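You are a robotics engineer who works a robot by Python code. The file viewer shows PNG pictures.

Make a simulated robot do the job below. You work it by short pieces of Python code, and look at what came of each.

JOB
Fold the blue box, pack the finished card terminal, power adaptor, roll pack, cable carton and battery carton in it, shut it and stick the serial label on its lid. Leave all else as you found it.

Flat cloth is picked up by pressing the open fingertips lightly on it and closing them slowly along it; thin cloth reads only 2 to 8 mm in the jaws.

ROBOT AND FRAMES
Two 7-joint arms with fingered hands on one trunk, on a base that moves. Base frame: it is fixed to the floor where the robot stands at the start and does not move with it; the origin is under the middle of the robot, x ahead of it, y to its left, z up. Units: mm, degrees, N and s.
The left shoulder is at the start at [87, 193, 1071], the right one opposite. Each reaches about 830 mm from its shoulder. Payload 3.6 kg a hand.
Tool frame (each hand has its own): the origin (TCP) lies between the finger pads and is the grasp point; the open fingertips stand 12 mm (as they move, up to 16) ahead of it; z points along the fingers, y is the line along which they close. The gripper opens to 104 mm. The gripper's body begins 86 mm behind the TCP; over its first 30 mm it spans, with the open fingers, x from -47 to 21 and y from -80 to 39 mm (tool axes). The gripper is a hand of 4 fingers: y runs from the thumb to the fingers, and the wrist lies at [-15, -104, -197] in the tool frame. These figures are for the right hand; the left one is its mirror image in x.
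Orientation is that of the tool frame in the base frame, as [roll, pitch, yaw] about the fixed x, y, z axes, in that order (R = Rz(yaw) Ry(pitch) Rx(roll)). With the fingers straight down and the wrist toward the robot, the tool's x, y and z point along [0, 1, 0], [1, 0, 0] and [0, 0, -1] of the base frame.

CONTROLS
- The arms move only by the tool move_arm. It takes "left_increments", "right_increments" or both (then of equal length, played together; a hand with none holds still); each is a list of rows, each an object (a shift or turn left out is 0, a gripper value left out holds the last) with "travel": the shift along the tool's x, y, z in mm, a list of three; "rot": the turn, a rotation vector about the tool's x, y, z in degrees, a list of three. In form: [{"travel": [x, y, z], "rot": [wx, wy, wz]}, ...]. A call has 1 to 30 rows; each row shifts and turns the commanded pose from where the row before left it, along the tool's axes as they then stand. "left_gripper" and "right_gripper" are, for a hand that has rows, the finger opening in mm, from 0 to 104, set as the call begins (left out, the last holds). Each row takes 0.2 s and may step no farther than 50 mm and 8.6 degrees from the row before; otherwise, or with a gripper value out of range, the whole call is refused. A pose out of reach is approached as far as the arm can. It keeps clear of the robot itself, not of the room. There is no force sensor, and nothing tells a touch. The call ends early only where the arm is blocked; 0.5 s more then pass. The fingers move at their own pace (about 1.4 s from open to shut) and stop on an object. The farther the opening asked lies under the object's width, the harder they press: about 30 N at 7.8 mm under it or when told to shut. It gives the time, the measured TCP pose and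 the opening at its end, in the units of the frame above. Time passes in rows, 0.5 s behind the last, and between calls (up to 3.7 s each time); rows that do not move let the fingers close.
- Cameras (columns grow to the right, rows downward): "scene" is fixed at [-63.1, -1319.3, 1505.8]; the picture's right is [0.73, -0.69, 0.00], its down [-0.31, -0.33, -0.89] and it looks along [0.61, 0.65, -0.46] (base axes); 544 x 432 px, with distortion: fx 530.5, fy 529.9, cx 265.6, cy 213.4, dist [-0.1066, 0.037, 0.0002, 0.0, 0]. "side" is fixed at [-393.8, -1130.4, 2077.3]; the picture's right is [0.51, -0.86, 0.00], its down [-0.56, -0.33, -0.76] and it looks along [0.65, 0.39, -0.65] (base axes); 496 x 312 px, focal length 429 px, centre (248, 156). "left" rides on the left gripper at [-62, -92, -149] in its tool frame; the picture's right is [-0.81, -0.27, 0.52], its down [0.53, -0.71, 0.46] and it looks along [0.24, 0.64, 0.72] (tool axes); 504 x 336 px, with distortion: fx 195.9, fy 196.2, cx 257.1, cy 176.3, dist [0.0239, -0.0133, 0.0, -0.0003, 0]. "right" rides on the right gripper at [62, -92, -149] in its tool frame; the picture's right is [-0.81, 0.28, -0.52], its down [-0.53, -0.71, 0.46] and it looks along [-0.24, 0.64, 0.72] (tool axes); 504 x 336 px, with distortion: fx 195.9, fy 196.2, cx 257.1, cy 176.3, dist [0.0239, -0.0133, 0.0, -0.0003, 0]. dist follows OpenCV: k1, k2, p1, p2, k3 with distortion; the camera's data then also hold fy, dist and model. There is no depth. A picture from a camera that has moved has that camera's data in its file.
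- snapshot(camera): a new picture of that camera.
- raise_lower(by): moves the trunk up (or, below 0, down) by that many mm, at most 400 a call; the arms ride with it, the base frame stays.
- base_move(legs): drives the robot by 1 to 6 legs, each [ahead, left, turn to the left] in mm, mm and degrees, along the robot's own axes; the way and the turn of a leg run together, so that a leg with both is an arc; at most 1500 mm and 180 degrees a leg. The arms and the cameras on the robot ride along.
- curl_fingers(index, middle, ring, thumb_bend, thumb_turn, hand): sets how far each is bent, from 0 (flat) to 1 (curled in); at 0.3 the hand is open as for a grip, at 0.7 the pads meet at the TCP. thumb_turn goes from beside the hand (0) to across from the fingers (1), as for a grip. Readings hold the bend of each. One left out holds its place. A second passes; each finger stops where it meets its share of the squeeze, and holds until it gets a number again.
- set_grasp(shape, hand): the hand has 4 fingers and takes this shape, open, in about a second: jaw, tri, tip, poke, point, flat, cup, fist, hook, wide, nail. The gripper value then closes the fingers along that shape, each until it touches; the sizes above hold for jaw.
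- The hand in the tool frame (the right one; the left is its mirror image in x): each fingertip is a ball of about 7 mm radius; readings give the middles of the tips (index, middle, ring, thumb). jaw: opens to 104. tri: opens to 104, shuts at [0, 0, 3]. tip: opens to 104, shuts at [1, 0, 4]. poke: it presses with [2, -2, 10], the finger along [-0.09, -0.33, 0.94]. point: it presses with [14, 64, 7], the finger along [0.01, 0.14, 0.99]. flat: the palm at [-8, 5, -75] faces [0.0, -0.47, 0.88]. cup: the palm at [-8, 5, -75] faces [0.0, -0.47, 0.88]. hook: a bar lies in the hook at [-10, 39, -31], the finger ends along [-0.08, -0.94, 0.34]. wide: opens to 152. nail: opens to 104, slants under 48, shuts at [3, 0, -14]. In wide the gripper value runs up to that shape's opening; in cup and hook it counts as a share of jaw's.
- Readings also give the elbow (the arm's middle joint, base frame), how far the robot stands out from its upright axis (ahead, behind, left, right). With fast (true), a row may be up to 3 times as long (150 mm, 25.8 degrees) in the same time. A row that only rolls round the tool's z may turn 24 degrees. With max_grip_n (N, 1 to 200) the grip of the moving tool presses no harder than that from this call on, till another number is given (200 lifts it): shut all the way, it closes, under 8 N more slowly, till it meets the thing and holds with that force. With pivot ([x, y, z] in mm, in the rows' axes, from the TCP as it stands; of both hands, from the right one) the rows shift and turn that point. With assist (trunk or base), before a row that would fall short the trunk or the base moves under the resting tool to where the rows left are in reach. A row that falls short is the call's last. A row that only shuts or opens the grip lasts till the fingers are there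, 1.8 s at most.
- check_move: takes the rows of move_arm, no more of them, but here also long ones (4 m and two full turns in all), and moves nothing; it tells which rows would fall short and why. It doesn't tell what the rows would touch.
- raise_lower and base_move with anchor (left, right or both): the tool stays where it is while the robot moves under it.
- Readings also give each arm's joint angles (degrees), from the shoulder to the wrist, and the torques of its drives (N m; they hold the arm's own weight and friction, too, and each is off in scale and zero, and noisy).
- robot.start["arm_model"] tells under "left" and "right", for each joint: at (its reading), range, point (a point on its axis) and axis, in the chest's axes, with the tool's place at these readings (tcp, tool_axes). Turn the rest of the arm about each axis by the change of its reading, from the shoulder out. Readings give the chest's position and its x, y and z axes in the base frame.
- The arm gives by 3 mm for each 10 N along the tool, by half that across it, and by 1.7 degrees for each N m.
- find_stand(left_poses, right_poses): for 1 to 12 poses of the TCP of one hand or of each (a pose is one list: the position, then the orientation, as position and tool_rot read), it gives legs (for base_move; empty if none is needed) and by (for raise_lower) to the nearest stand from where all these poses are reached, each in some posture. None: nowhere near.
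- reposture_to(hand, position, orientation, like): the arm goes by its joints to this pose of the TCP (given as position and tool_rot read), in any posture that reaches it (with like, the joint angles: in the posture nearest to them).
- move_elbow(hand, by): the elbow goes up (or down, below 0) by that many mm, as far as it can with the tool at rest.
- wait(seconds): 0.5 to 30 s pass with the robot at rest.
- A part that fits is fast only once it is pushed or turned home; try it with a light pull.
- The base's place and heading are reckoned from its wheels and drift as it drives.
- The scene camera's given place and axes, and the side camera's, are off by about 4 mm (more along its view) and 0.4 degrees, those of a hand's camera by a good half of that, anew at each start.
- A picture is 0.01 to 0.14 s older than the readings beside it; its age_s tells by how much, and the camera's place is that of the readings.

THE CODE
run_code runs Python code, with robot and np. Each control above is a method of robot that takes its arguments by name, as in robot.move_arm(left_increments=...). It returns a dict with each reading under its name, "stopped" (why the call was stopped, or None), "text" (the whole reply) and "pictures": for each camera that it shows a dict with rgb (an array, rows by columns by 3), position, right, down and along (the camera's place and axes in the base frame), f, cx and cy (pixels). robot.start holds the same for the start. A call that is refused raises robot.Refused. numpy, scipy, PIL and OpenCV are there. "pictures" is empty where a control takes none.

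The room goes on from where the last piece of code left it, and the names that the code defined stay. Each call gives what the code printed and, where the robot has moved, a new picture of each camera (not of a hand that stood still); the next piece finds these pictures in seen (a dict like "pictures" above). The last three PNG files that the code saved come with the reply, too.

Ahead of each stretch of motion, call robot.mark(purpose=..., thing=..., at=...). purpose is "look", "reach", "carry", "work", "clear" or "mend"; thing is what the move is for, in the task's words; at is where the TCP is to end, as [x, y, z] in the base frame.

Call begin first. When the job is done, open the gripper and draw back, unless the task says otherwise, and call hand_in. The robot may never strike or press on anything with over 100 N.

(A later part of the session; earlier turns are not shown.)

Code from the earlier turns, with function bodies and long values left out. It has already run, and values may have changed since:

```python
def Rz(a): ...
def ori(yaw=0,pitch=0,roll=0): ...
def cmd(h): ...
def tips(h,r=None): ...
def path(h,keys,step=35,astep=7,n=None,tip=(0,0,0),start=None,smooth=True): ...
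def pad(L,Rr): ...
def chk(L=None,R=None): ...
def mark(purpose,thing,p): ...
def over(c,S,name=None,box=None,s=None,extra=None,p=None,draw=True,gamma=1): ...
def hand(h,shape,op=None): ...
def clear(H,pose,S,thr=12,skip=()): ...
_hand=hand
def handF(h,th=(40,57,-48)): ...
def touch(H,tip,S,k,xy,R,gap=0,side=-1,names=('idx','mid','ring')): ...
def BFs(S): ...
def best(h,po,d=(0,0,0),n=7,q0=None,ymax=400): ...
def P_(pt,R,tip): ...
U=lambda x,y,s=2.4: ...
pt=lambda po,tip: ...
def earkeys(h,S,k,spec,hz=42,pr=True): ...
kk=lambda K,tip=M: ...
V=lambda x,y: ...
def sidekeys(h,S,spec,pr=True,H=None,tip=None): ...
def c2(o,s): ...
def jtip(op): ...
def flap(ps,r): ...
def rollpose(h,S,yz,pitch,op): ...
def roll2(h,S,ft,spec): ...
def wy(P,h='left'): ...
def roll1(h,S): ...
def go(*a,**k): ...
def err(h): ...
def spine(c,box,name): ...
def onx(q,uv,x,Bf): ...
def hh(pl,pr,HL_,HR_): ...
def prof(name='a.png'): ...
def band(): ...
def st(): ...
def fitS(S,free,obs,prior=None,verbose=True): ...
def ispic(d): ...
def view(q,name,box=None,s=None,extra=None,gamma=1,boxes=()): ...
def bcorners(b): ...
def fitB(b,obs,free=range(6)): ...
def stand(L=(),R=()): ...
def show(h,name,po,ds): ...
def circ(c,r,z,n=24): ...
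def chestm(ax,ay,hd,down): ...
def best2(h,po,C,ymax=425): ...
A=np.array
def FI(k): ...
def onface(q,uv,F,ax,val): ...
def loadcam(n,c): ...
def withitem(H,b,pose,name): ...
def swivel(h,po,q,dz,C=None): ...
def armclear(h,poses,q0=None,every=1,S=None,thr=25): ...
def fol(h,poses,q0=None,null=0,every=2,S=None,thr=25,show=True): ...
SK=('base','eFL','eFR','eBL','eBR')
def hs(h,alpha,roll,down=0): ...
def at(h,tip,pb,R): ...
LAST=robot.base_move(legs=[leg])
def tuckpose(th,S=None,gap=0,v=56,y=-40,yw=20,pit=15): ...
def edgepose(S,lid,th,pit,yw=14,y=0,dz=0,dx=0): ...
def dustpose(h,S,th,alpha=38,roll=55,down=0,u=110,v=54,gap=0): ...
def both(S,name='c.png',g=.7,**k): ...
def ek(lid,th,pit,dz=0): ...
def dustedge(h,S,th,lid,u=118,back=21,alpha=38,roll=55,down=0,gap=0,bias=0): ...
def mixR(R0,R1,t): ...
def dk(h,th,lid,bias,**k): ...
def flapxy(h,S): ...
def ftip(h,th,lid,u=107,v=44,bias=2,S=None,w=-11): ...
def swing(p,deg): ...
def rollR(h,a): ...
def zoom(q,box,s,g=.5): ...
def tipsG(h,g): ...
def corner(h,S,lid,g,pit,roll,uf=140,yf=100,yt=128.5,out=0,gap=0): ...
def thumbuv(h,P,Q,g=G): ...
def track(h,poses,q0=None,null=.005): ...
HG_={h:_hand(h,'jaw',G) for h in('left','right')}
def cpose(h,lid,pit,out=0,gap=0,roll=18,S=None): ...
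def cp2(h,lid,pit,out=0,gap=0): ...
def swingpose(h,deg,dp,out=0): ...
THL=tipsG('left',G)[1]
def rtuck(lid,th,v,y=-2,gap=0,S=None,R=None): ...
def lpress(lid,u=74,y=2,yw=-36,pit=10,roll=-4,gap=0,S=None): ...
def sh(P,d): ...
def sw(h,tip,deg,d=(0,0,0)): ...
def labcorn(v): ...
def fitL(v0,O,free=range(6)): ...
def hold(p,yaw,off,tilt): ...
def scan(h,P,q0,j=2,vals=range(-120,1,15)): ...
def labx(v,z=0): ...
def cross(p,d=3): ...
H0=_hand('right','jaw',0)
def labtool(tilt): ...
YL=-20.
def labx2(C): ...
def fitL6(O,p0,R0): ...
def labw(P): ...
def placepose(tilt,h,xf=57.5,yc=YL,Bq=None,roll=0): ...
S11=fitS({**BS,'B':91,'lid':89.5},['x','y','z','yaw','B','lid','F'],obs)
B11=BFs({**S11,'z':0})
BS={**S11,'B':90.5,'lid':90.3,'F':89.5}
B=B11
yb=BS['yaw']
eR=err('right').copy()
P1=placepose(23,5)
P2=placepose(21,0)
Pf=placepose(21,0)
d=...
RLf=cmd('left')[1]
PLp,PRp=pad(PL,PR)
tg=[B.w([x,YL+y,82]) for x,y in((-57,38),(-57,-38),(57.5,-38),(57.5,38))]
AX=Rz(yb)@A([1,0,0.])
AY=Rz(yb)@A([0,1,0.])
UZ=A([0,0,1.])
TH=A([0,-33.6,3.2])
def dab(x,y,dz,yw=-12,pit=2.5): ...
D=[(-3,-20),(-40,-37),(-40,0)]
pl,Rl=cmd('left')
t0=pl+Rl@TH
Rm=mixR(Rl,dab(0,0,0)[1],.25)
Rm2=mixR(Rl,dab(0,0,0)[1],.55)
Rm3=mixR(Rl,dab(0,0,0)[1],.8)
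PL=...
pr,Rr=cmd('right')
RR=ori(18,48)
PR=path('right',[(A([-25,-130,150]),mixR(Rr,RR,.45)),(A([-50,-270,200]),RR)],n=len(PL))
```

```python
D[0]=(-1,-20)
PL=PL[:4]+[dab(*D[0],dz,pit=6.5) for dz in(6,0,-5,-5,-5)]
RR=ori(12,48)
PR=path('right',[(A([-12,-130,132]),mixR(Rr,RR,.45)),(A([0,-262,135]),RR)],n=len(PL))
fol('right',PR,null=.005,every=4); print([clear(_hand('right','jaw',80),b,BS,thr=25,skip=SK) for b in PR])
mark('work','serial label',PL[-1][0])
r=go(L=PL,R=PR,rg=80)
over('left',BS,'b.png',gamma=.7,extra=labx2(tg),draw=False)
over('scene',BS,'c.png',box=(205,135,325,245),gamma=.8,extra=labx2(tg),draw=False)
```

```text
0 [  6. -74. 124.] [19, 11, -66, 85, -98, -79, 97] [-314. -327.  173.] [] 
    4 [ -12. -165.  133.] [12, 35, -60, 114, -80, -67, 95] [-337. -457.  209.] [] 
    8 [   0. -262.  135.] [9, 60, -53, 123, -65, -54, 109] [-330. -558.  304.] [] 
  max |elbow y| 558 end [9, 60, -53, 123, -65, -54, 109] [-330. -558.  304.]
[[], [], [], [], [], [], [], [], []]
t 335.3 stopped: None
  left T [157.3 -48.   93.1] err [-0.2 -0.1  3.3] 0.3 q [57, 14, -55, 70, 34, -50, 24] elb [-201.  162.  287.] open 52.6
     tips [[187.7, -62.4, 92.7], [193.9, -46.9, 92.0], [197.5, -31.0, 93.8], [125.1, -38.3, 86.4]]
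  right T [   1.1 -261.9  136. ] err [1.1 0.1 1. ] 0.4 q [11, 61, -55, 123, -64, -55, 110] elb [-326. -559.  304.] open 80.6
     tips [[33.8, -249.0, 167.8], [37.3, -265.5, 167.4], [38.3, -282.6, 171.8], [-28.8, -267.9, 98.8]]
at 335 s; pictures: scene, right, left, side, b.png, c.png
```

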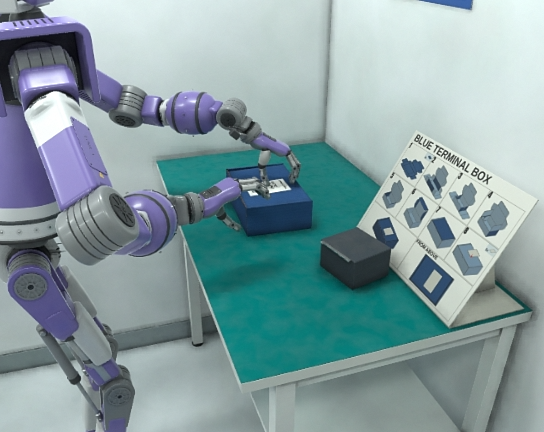

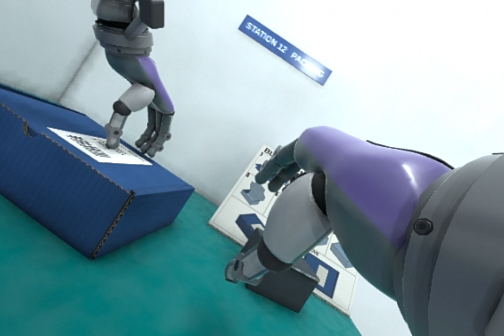

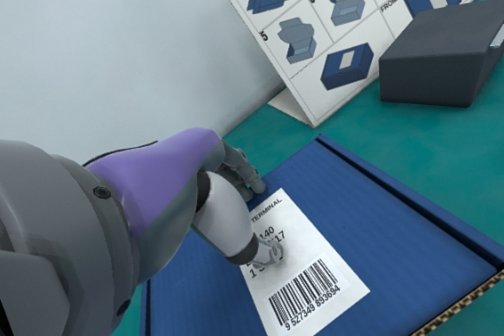

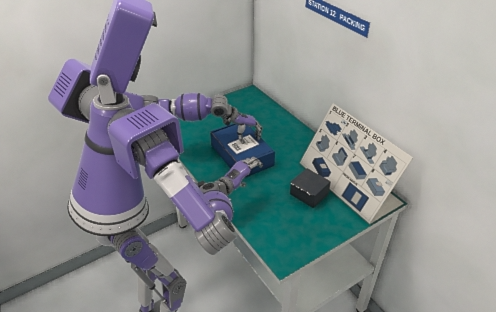

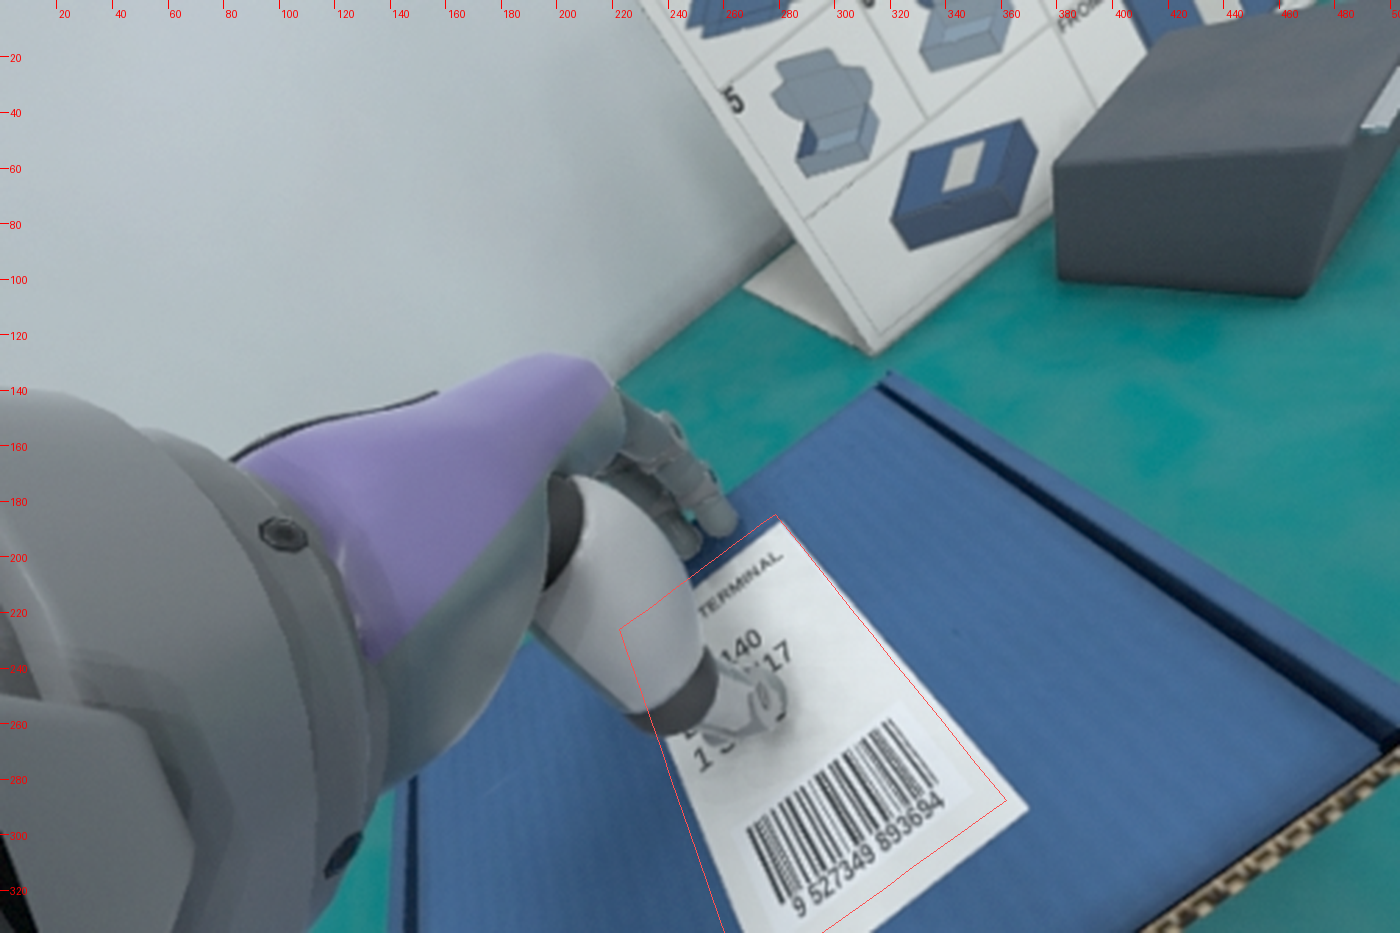

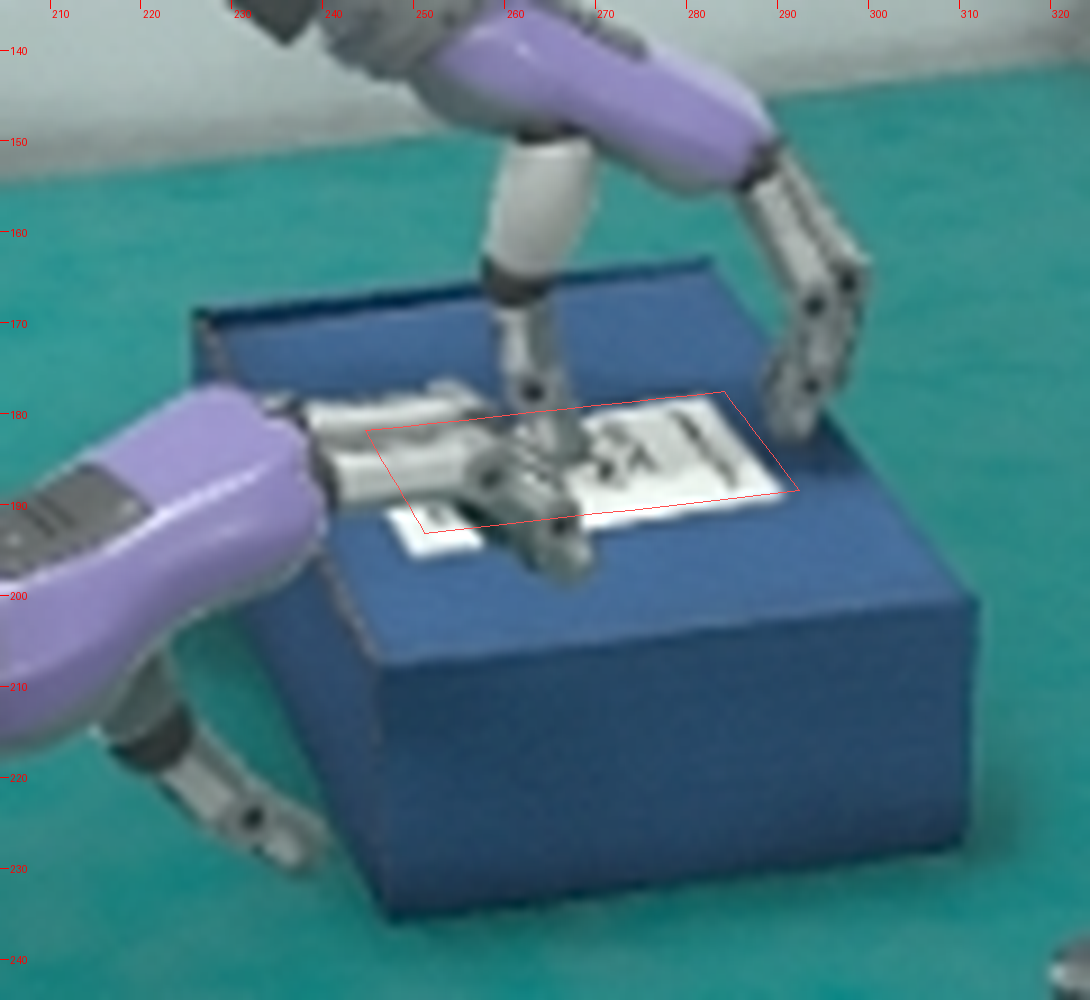

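```python
def dab(x,y,dz,yw=-12,pit=3.5):
    R=ori(yb+yw,pit,-6); return (B.w([x,y,86.4+(x+1)*.04+dz])-R@TH,R)
PL=[dab(-1,-20,7,pit=6),dab(-20,-29,17,pit=4.5),dab(-41,-38,9),dab(-41,-38,0),dab(-41,-38,-5.5),dab(-41,-38,-5.5),dab(-41,-38,-5.5)]
mark('work','serial label',PL[-1][0])
r=go(L=PL)
PL=[dab(-41,-38,7),dab(-41,-20,16),dab(-41,-1,9),dab(-41,-1,0),dab(-41,-1,-5.5),dab(-41,-1,-5.5),dab(-41,-1,-5.5)]
mark('work','serial label',PL[-1][0])
r=go(L=PL)
over('left',BS,'b.png',gamma=.7,extra=labx2(tg),draw=False)
over('right',BS,'c.png',box=(0,60,220,270),gamma=.7,draw=False)
```

```text
t 336.7 stopped: None
  left T [117.  -62.8  90.3] err [0.5 0.1 5.7] 0.2 q [54, 16, -56, 80, 31, -57, 28] elb [-217.  175.  271.] open 52.3
     tips [[147.1, -77.6, 88.3], [153.4, -62.2, 87.5], [157.3, -46.4, 89.3], [84.3, -53.4, 85.9]]
  right T [   0.9 -261.5  135.8] err [0.9 0.5 0.8] 0.1 q [11, 61, -55, 123, -64, -55, 109] elb [-323. -558.  306.] open 80.6
     tips [[33.6, -248.7, 167.8], [36.9, -265.1, 167.3], [37.9, -282.2, 171.7], [-28.9, -267.3, 98.5]]
t 338.4 stopped: None
  left T [120.9 -26.9  90.2] err [ 1.5 -0.8  5.6] 0.3 q [54, 20, -55, 80, 36, -55, 25] elb [-224.  197.  274.] open 52.6
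     tips [[151.0, -41.7, 88.1], [155.4, -25.9, 86.8], [161.3, -10.4, 89.1], [88.2, -17.4, 85.9]]
  right T [   0.9 -261.6  135.9] err [0.9 0.4 0.9] 0.1 q [11, 61, -55, 123, -64, -55, 109] elb [-323. -558.  306.] open 80.6
     tips [[33.5, -248.8, 167.9], [36.9, -265.3, 167.4], [37.9, -282.3, 171.8], [-28.9, -267.5, 98.6]]
at 338 s; pictures: scene, left, side, b.png, c.png
```

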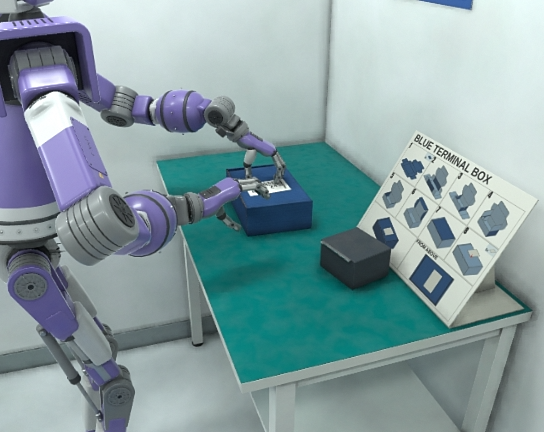

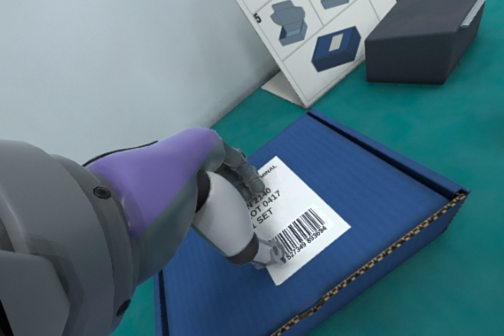

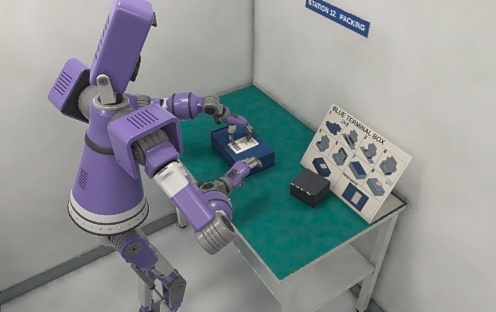

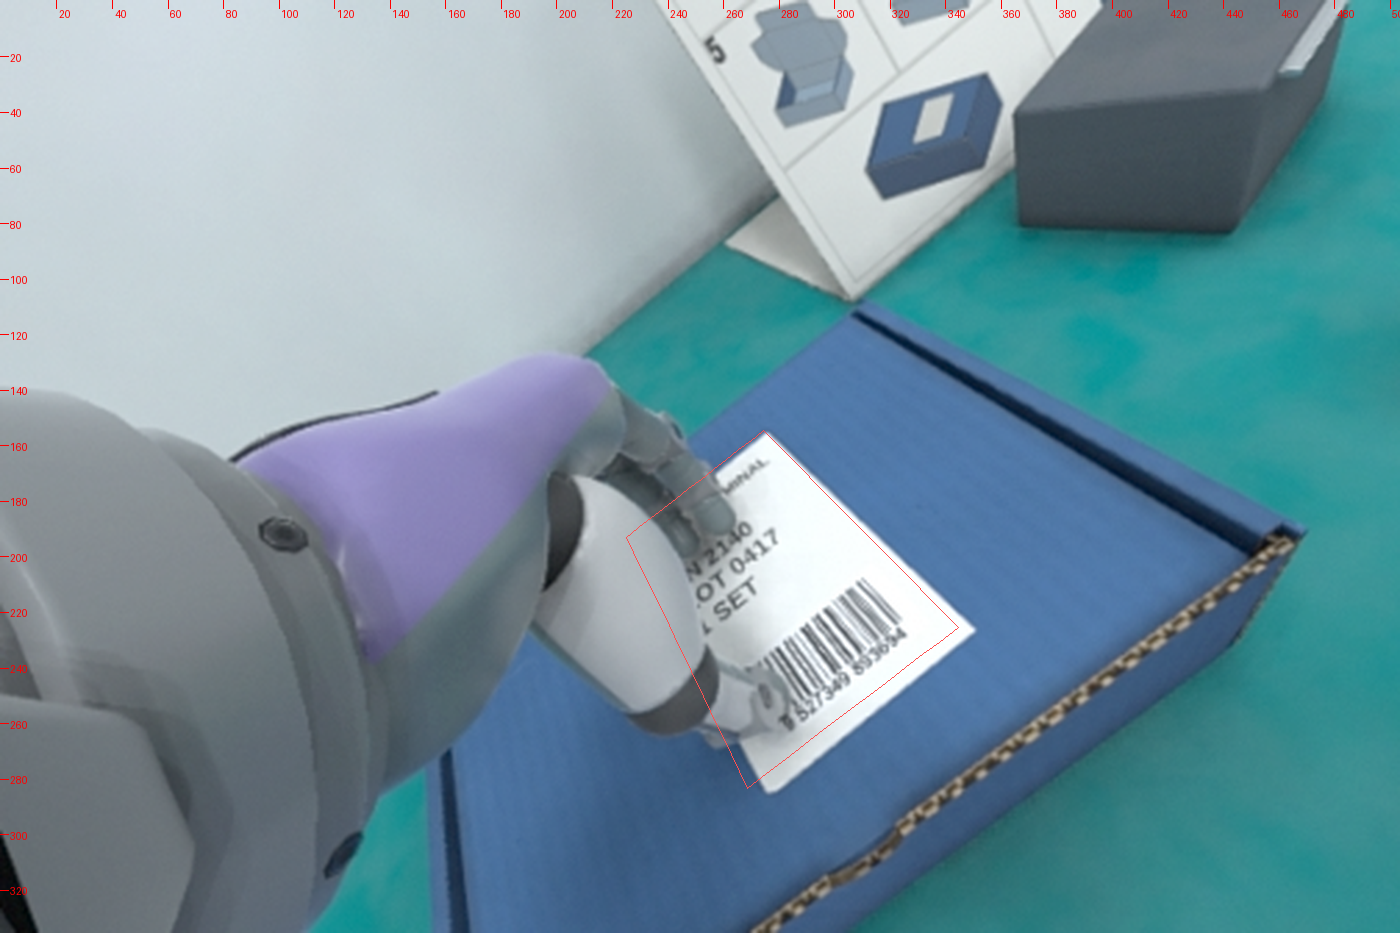

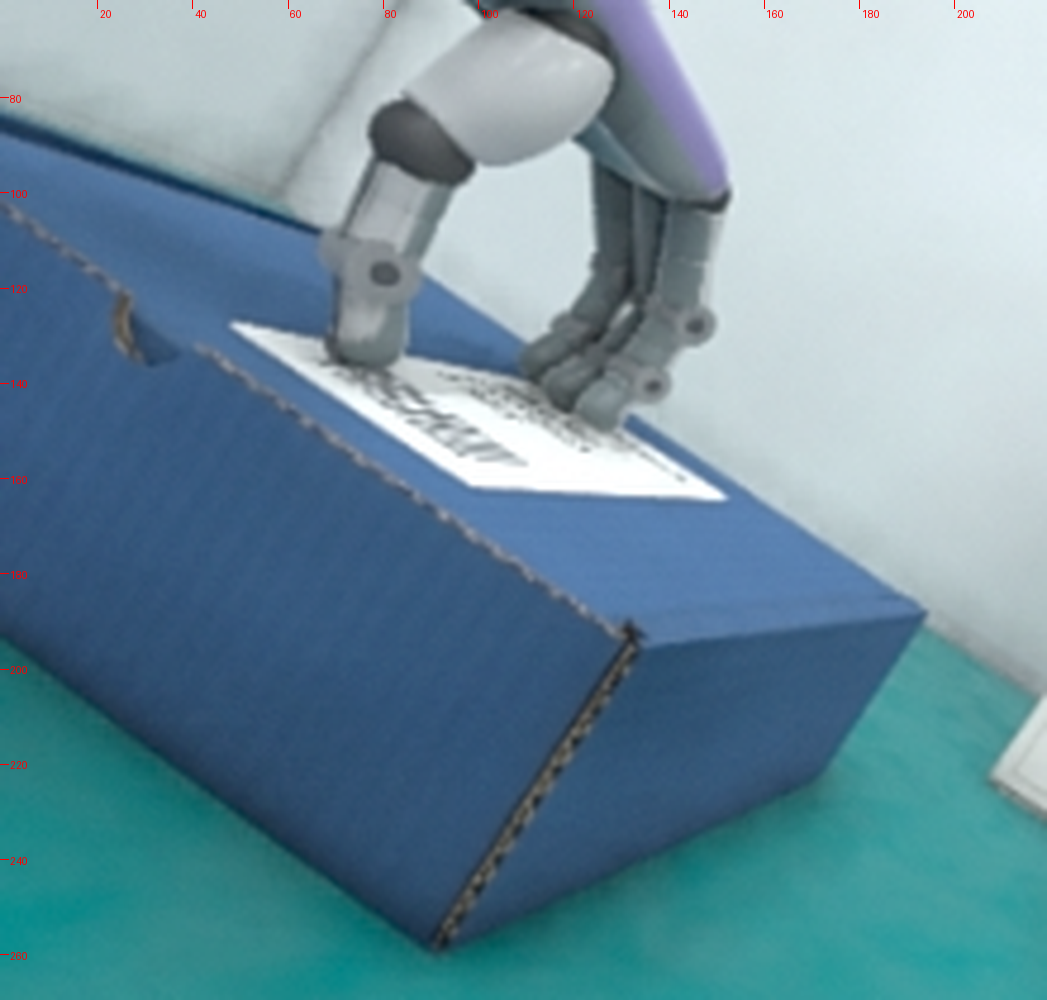

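```python
pl,Rl=cmd('left'); RE=ori(-14,20,-6); end=(A([30,130,205]),RE)
P1=[(pl+UZ*14,Rl),(pl+UZ*38+A([-3,5,0]),Rl)]
P2=path('left',[(pl+A([-25,50,85]),mixR(Rl,RE,.4)),end],start=P1[-1],step=40)
q=fol('left',P1+P2,null=.005,every=3); chk(L=P1+P2)
mark('clear','blue box',end[0])
r=go(L=P1,quiet=True); r=go(L=P2,lg=100)
over('left',BS,'a.png',gamma=.7,draw=False)
over('right',BS,'b.png',box=(0,60,220,270),gamma=.7,draw=False)
over('side',BS,'c.png',box=(190,105,300,195),gamma=.7,draw=False)
```

```text
0 [119. -26.  99.] [54, 21, -55, 82, 36, -56, 26] [-225.  198.  278.] [] 
    3 [ 95.  22. 168.] [52, 34, -49, 101, 37, -60, 30] [-258.  258.  290.] [] 
    6 [ 49. 100. 202.] [42, 52, -41, 116, 39, -50, 33] [-336.  327.  315.] [] 
    7 [ 30. 130. 205.] [36, 59, -37, 119, 40, -43, 34] [-371.  349.  333.] [] 
  max |elbow y| 349 end [36, 59, -37, 119, 40, -43, 34] [-371.  349.  333.]
check: every row is in reach
t 341.0 stopped: None
  left T [ 30.4 131.7 203.7] err [ 0.4  1.7 -1.3] 0.2 q [36, 59, -37, 119, 40, -43, 34] elb [-370.  352.  335.] open 95.4
     tips [[82.1, 114.2, 220.5], [87.1, 131.1, 218.3], [90.1, 146.6, 220.5], [-22.0, 142.6, 181.8]]
  right T [   2.2 -261.5  136.6] err [2.2 0.5 1.6] 0.1 q [11, 61, -55, 123, -64, -55, 109] elb [-326. -561.  305.] open 80.6
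     tips [[34.8, -248.7, 168.6], [38.1, -265.1, 168.1], [39.1, -282.2, 172.5], [-27.7, -267.3, 99.3]]
at 341 s; pictures: scene, left, side, a.png, b.png, c.png
```

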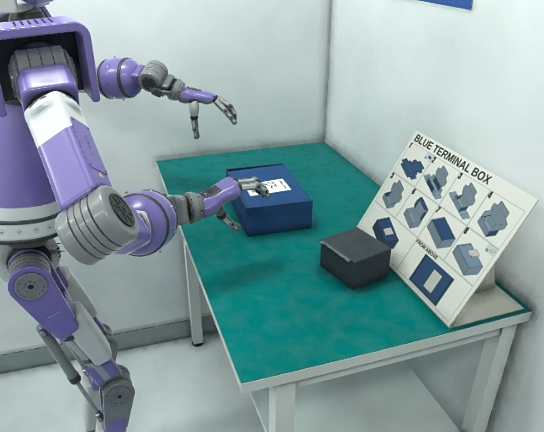

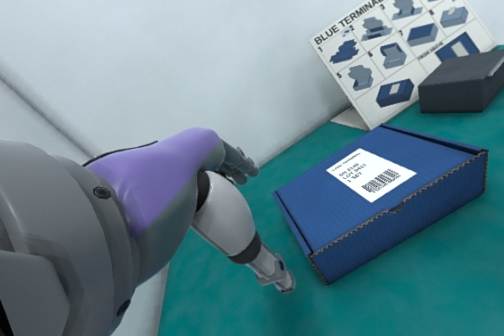

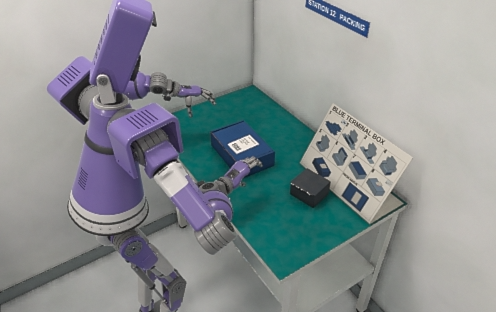

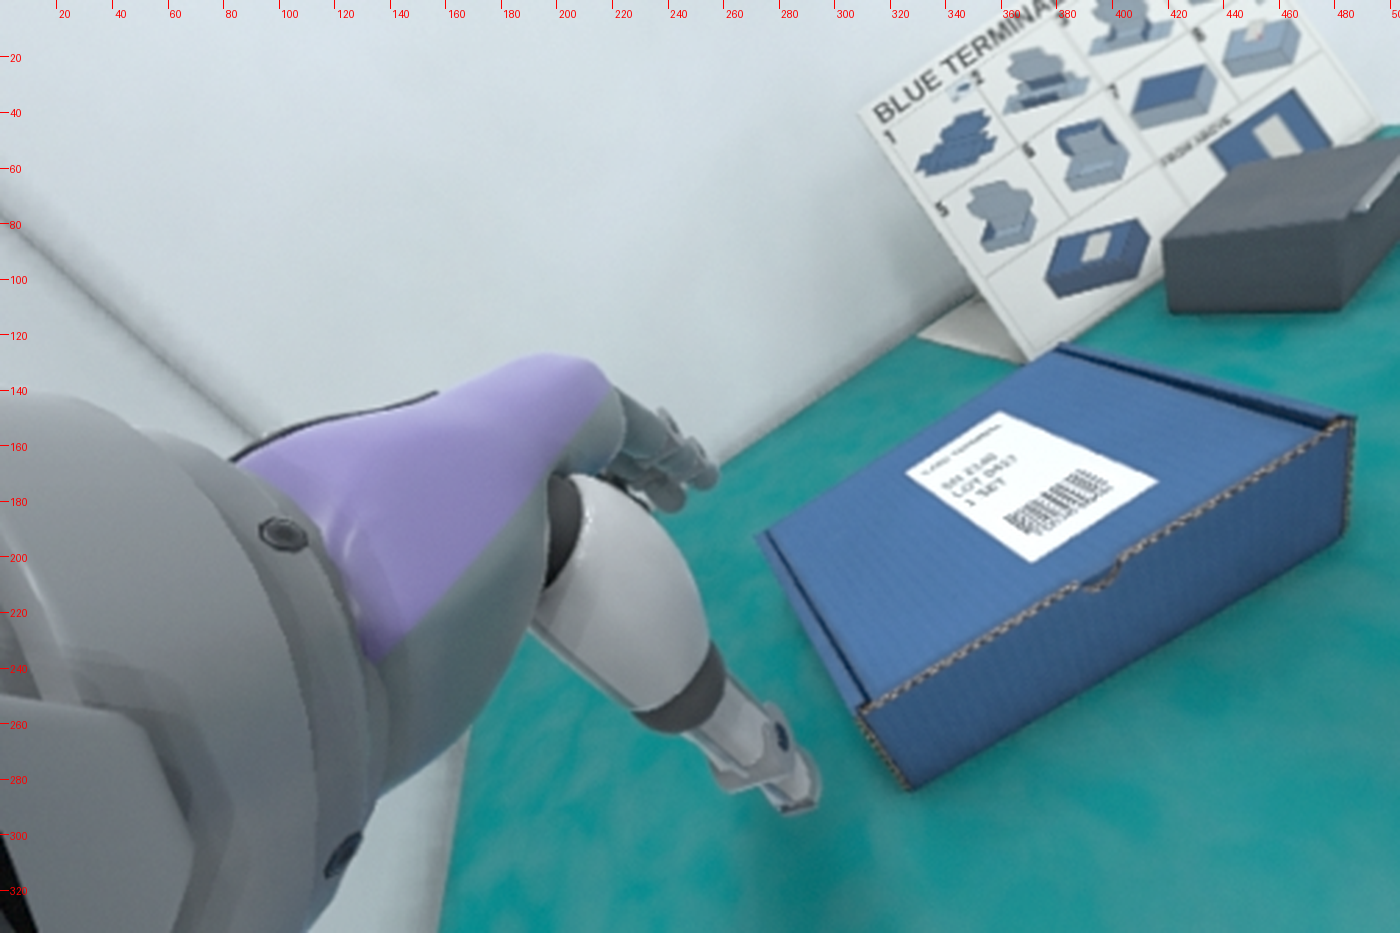

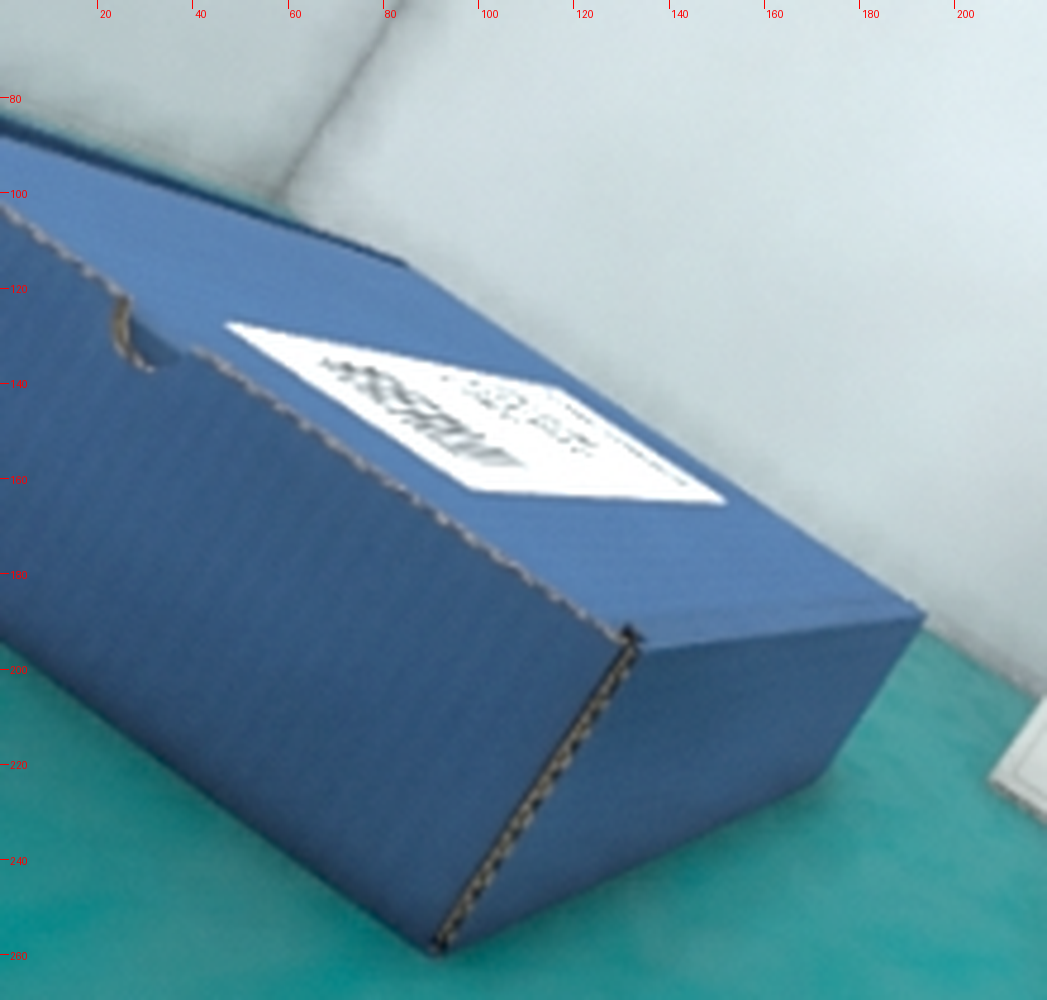

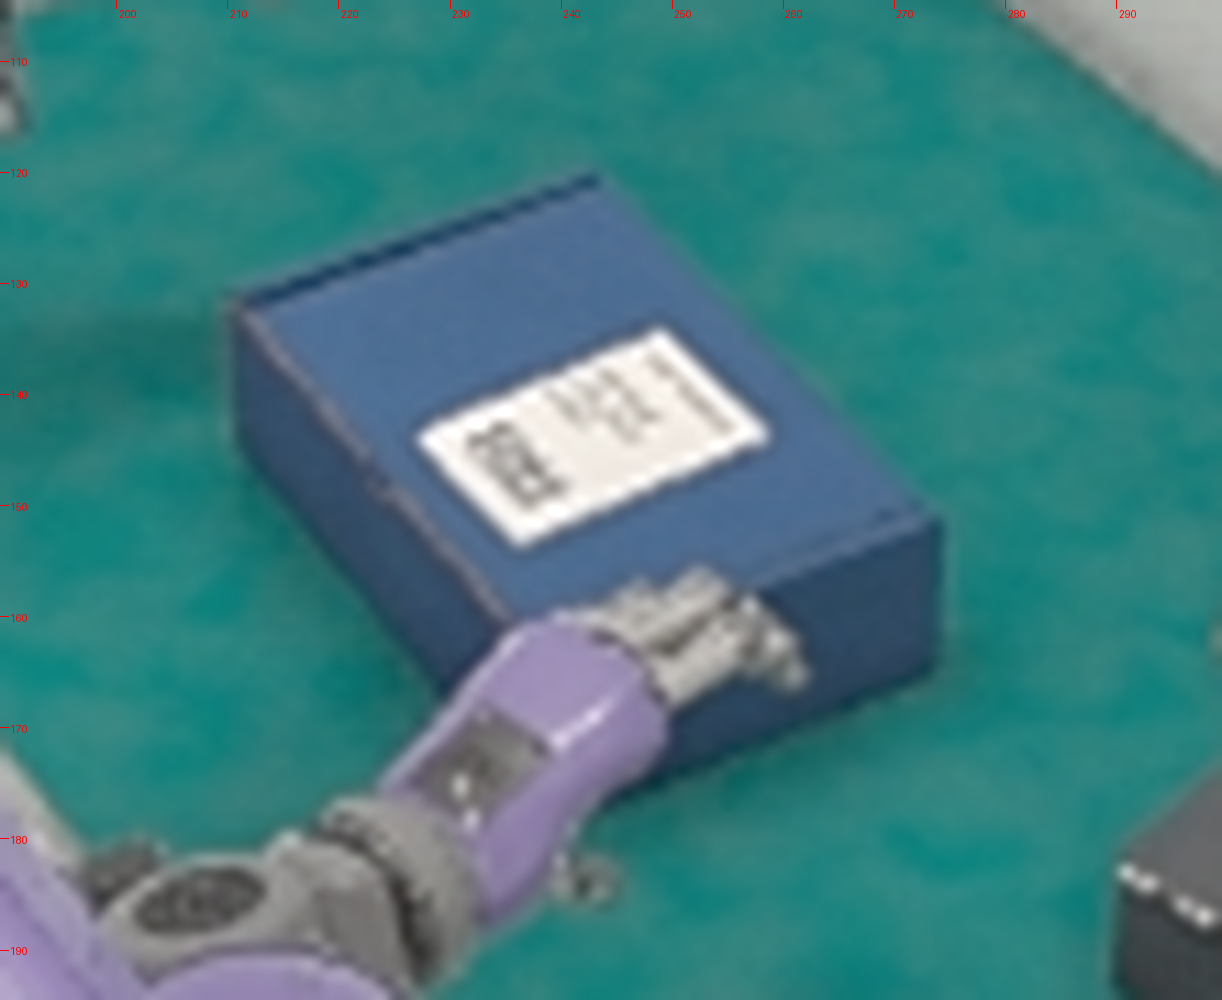

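```python
r=robot.wait(seconds=3)
print(r['text'][:1500])
from PIL import Image
for c in ['scene','side']:
    s=robot.snapshot(camera=c)
    p=s['pictures'][c]
    im=Image.fromarray(np.asarray(p['rgb']).astype('uint8'))
    im=im.resize((im.width*2,im.height*2),Image.LANCZOS)
    im.save(f'final_{c}.png')
```

```text
clock: 344.0
left_position: [834.0, -174.4, 1026.9]
left_tool_rot: [160.1, 5.8, 52.1]
left_opening: 95.4
left_shape: wide
left_bend: [0.32, 0.32, 0.32, 0.34, 0.98]
left_fingertips: [[-6.1, 56.7, 3.4], [11.6, 57.2, 4.0], [27.1, 57.7, 0.2], [0.0, -57.8, 2.2]]
left_joint angles: [35.7, 59.3, -37.5, 118.8, 39.6, -43.0, 34.0]
left_joint torques: [8.59, 6.44, 7.58, 4.79, -0.16, 0.85, -0.1]
left_elbow: [555.2, 186.9, 1155.8]
right_position: [649.4, -522.3, 960.1]
right_tool_rot: [132.1, -0.1, 78.2]
right_opening: 80.6
right_shape: wide
right_bend: [0.39, 0.39, 0.39, 0.39, 0.99]
right_fingertips: [[5.8, 46.9, 4.2], [-11.0, 46.5, 4.4], [-27.9, 48.1, -0.5], [0.4, -48.0, 2.4]]
right_joint angles: [11.0, 60.7, -54.9, 123.2, -63.8, -54.9, 109.3]
right_joint torques: [5.44, 7.23, 4.1, 6.67, -0.86, -0.3, -0.03]
right_elbow: [231.6, -663.2, 1127.7]
trunk travel left (down, up): [-524.0, 12.0]
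robot x, y, heading: [324.2, -217.3, -16.0]
stands out: [550.0, 260.0, 530.0, 527.0]
chest position: [318.3, -215.0, 1305.5]
chest axes: [[0.9466, -0.2739, -0.1703], [0.278, 0.9606, 0.0], [0.1635, -0.0473, 0.9854]]
at 344 s; pictures: scene, side, final_scene.png, final_side.png
```

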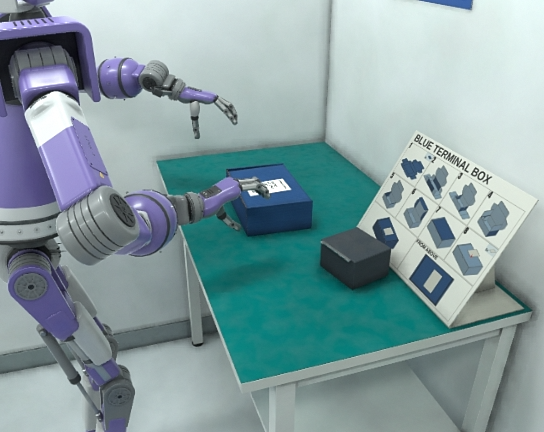

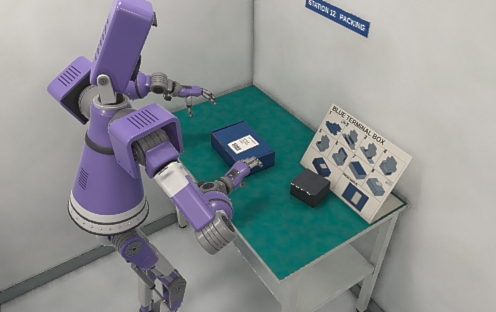

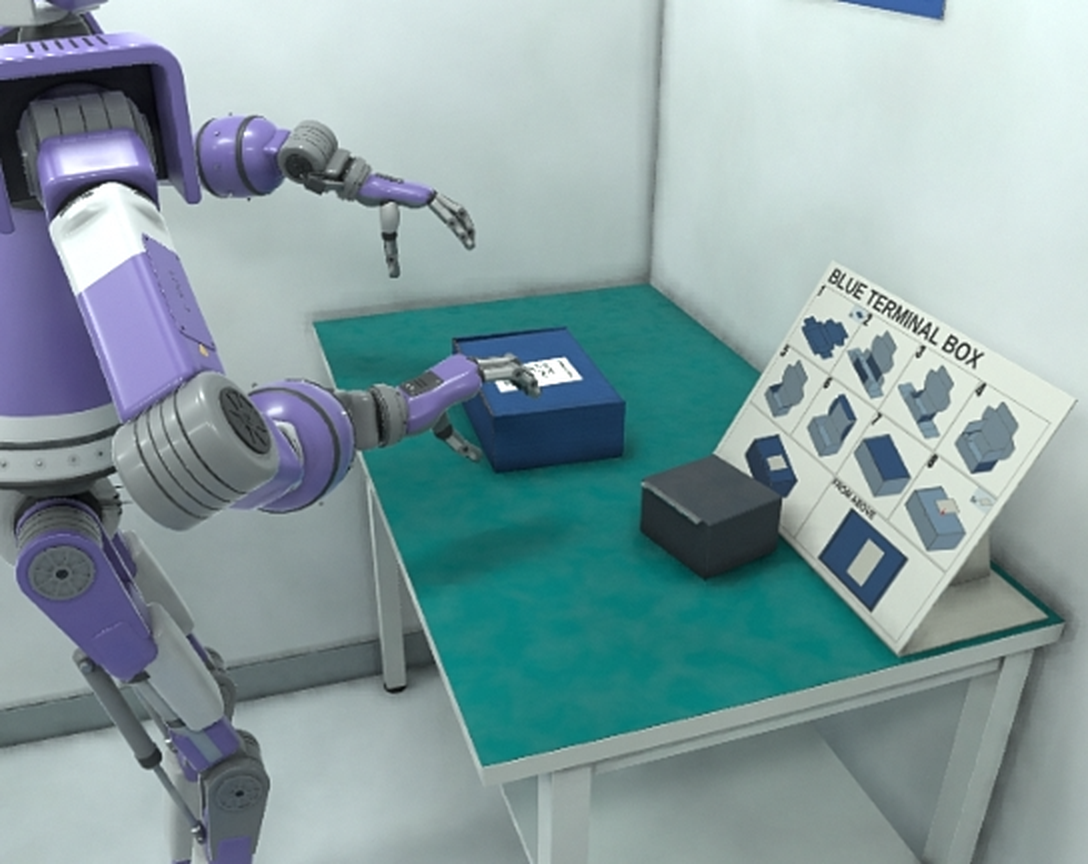

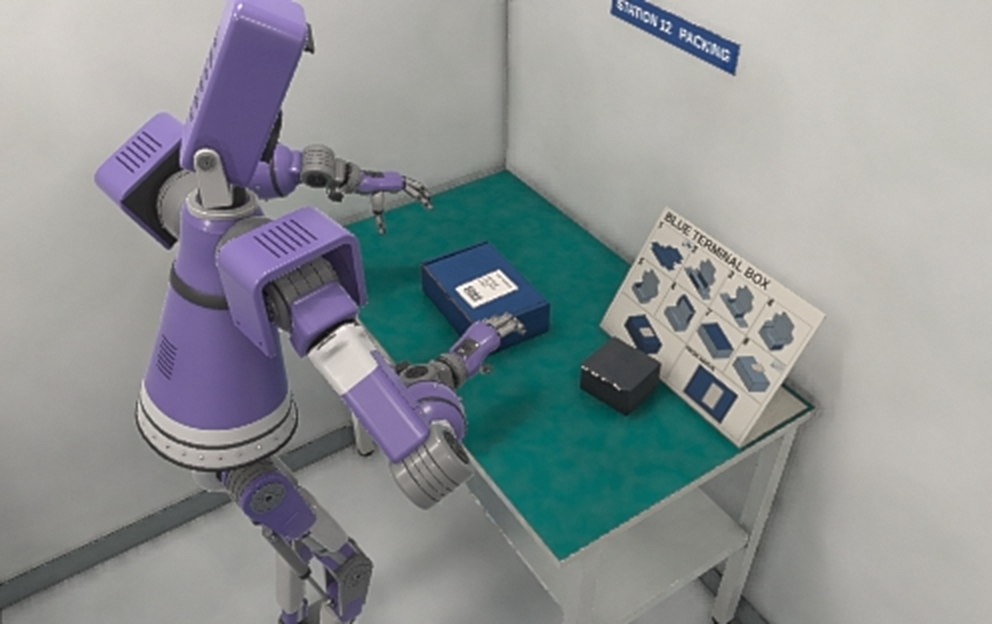

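Request:
hand_in()

```text
Handed in.
```

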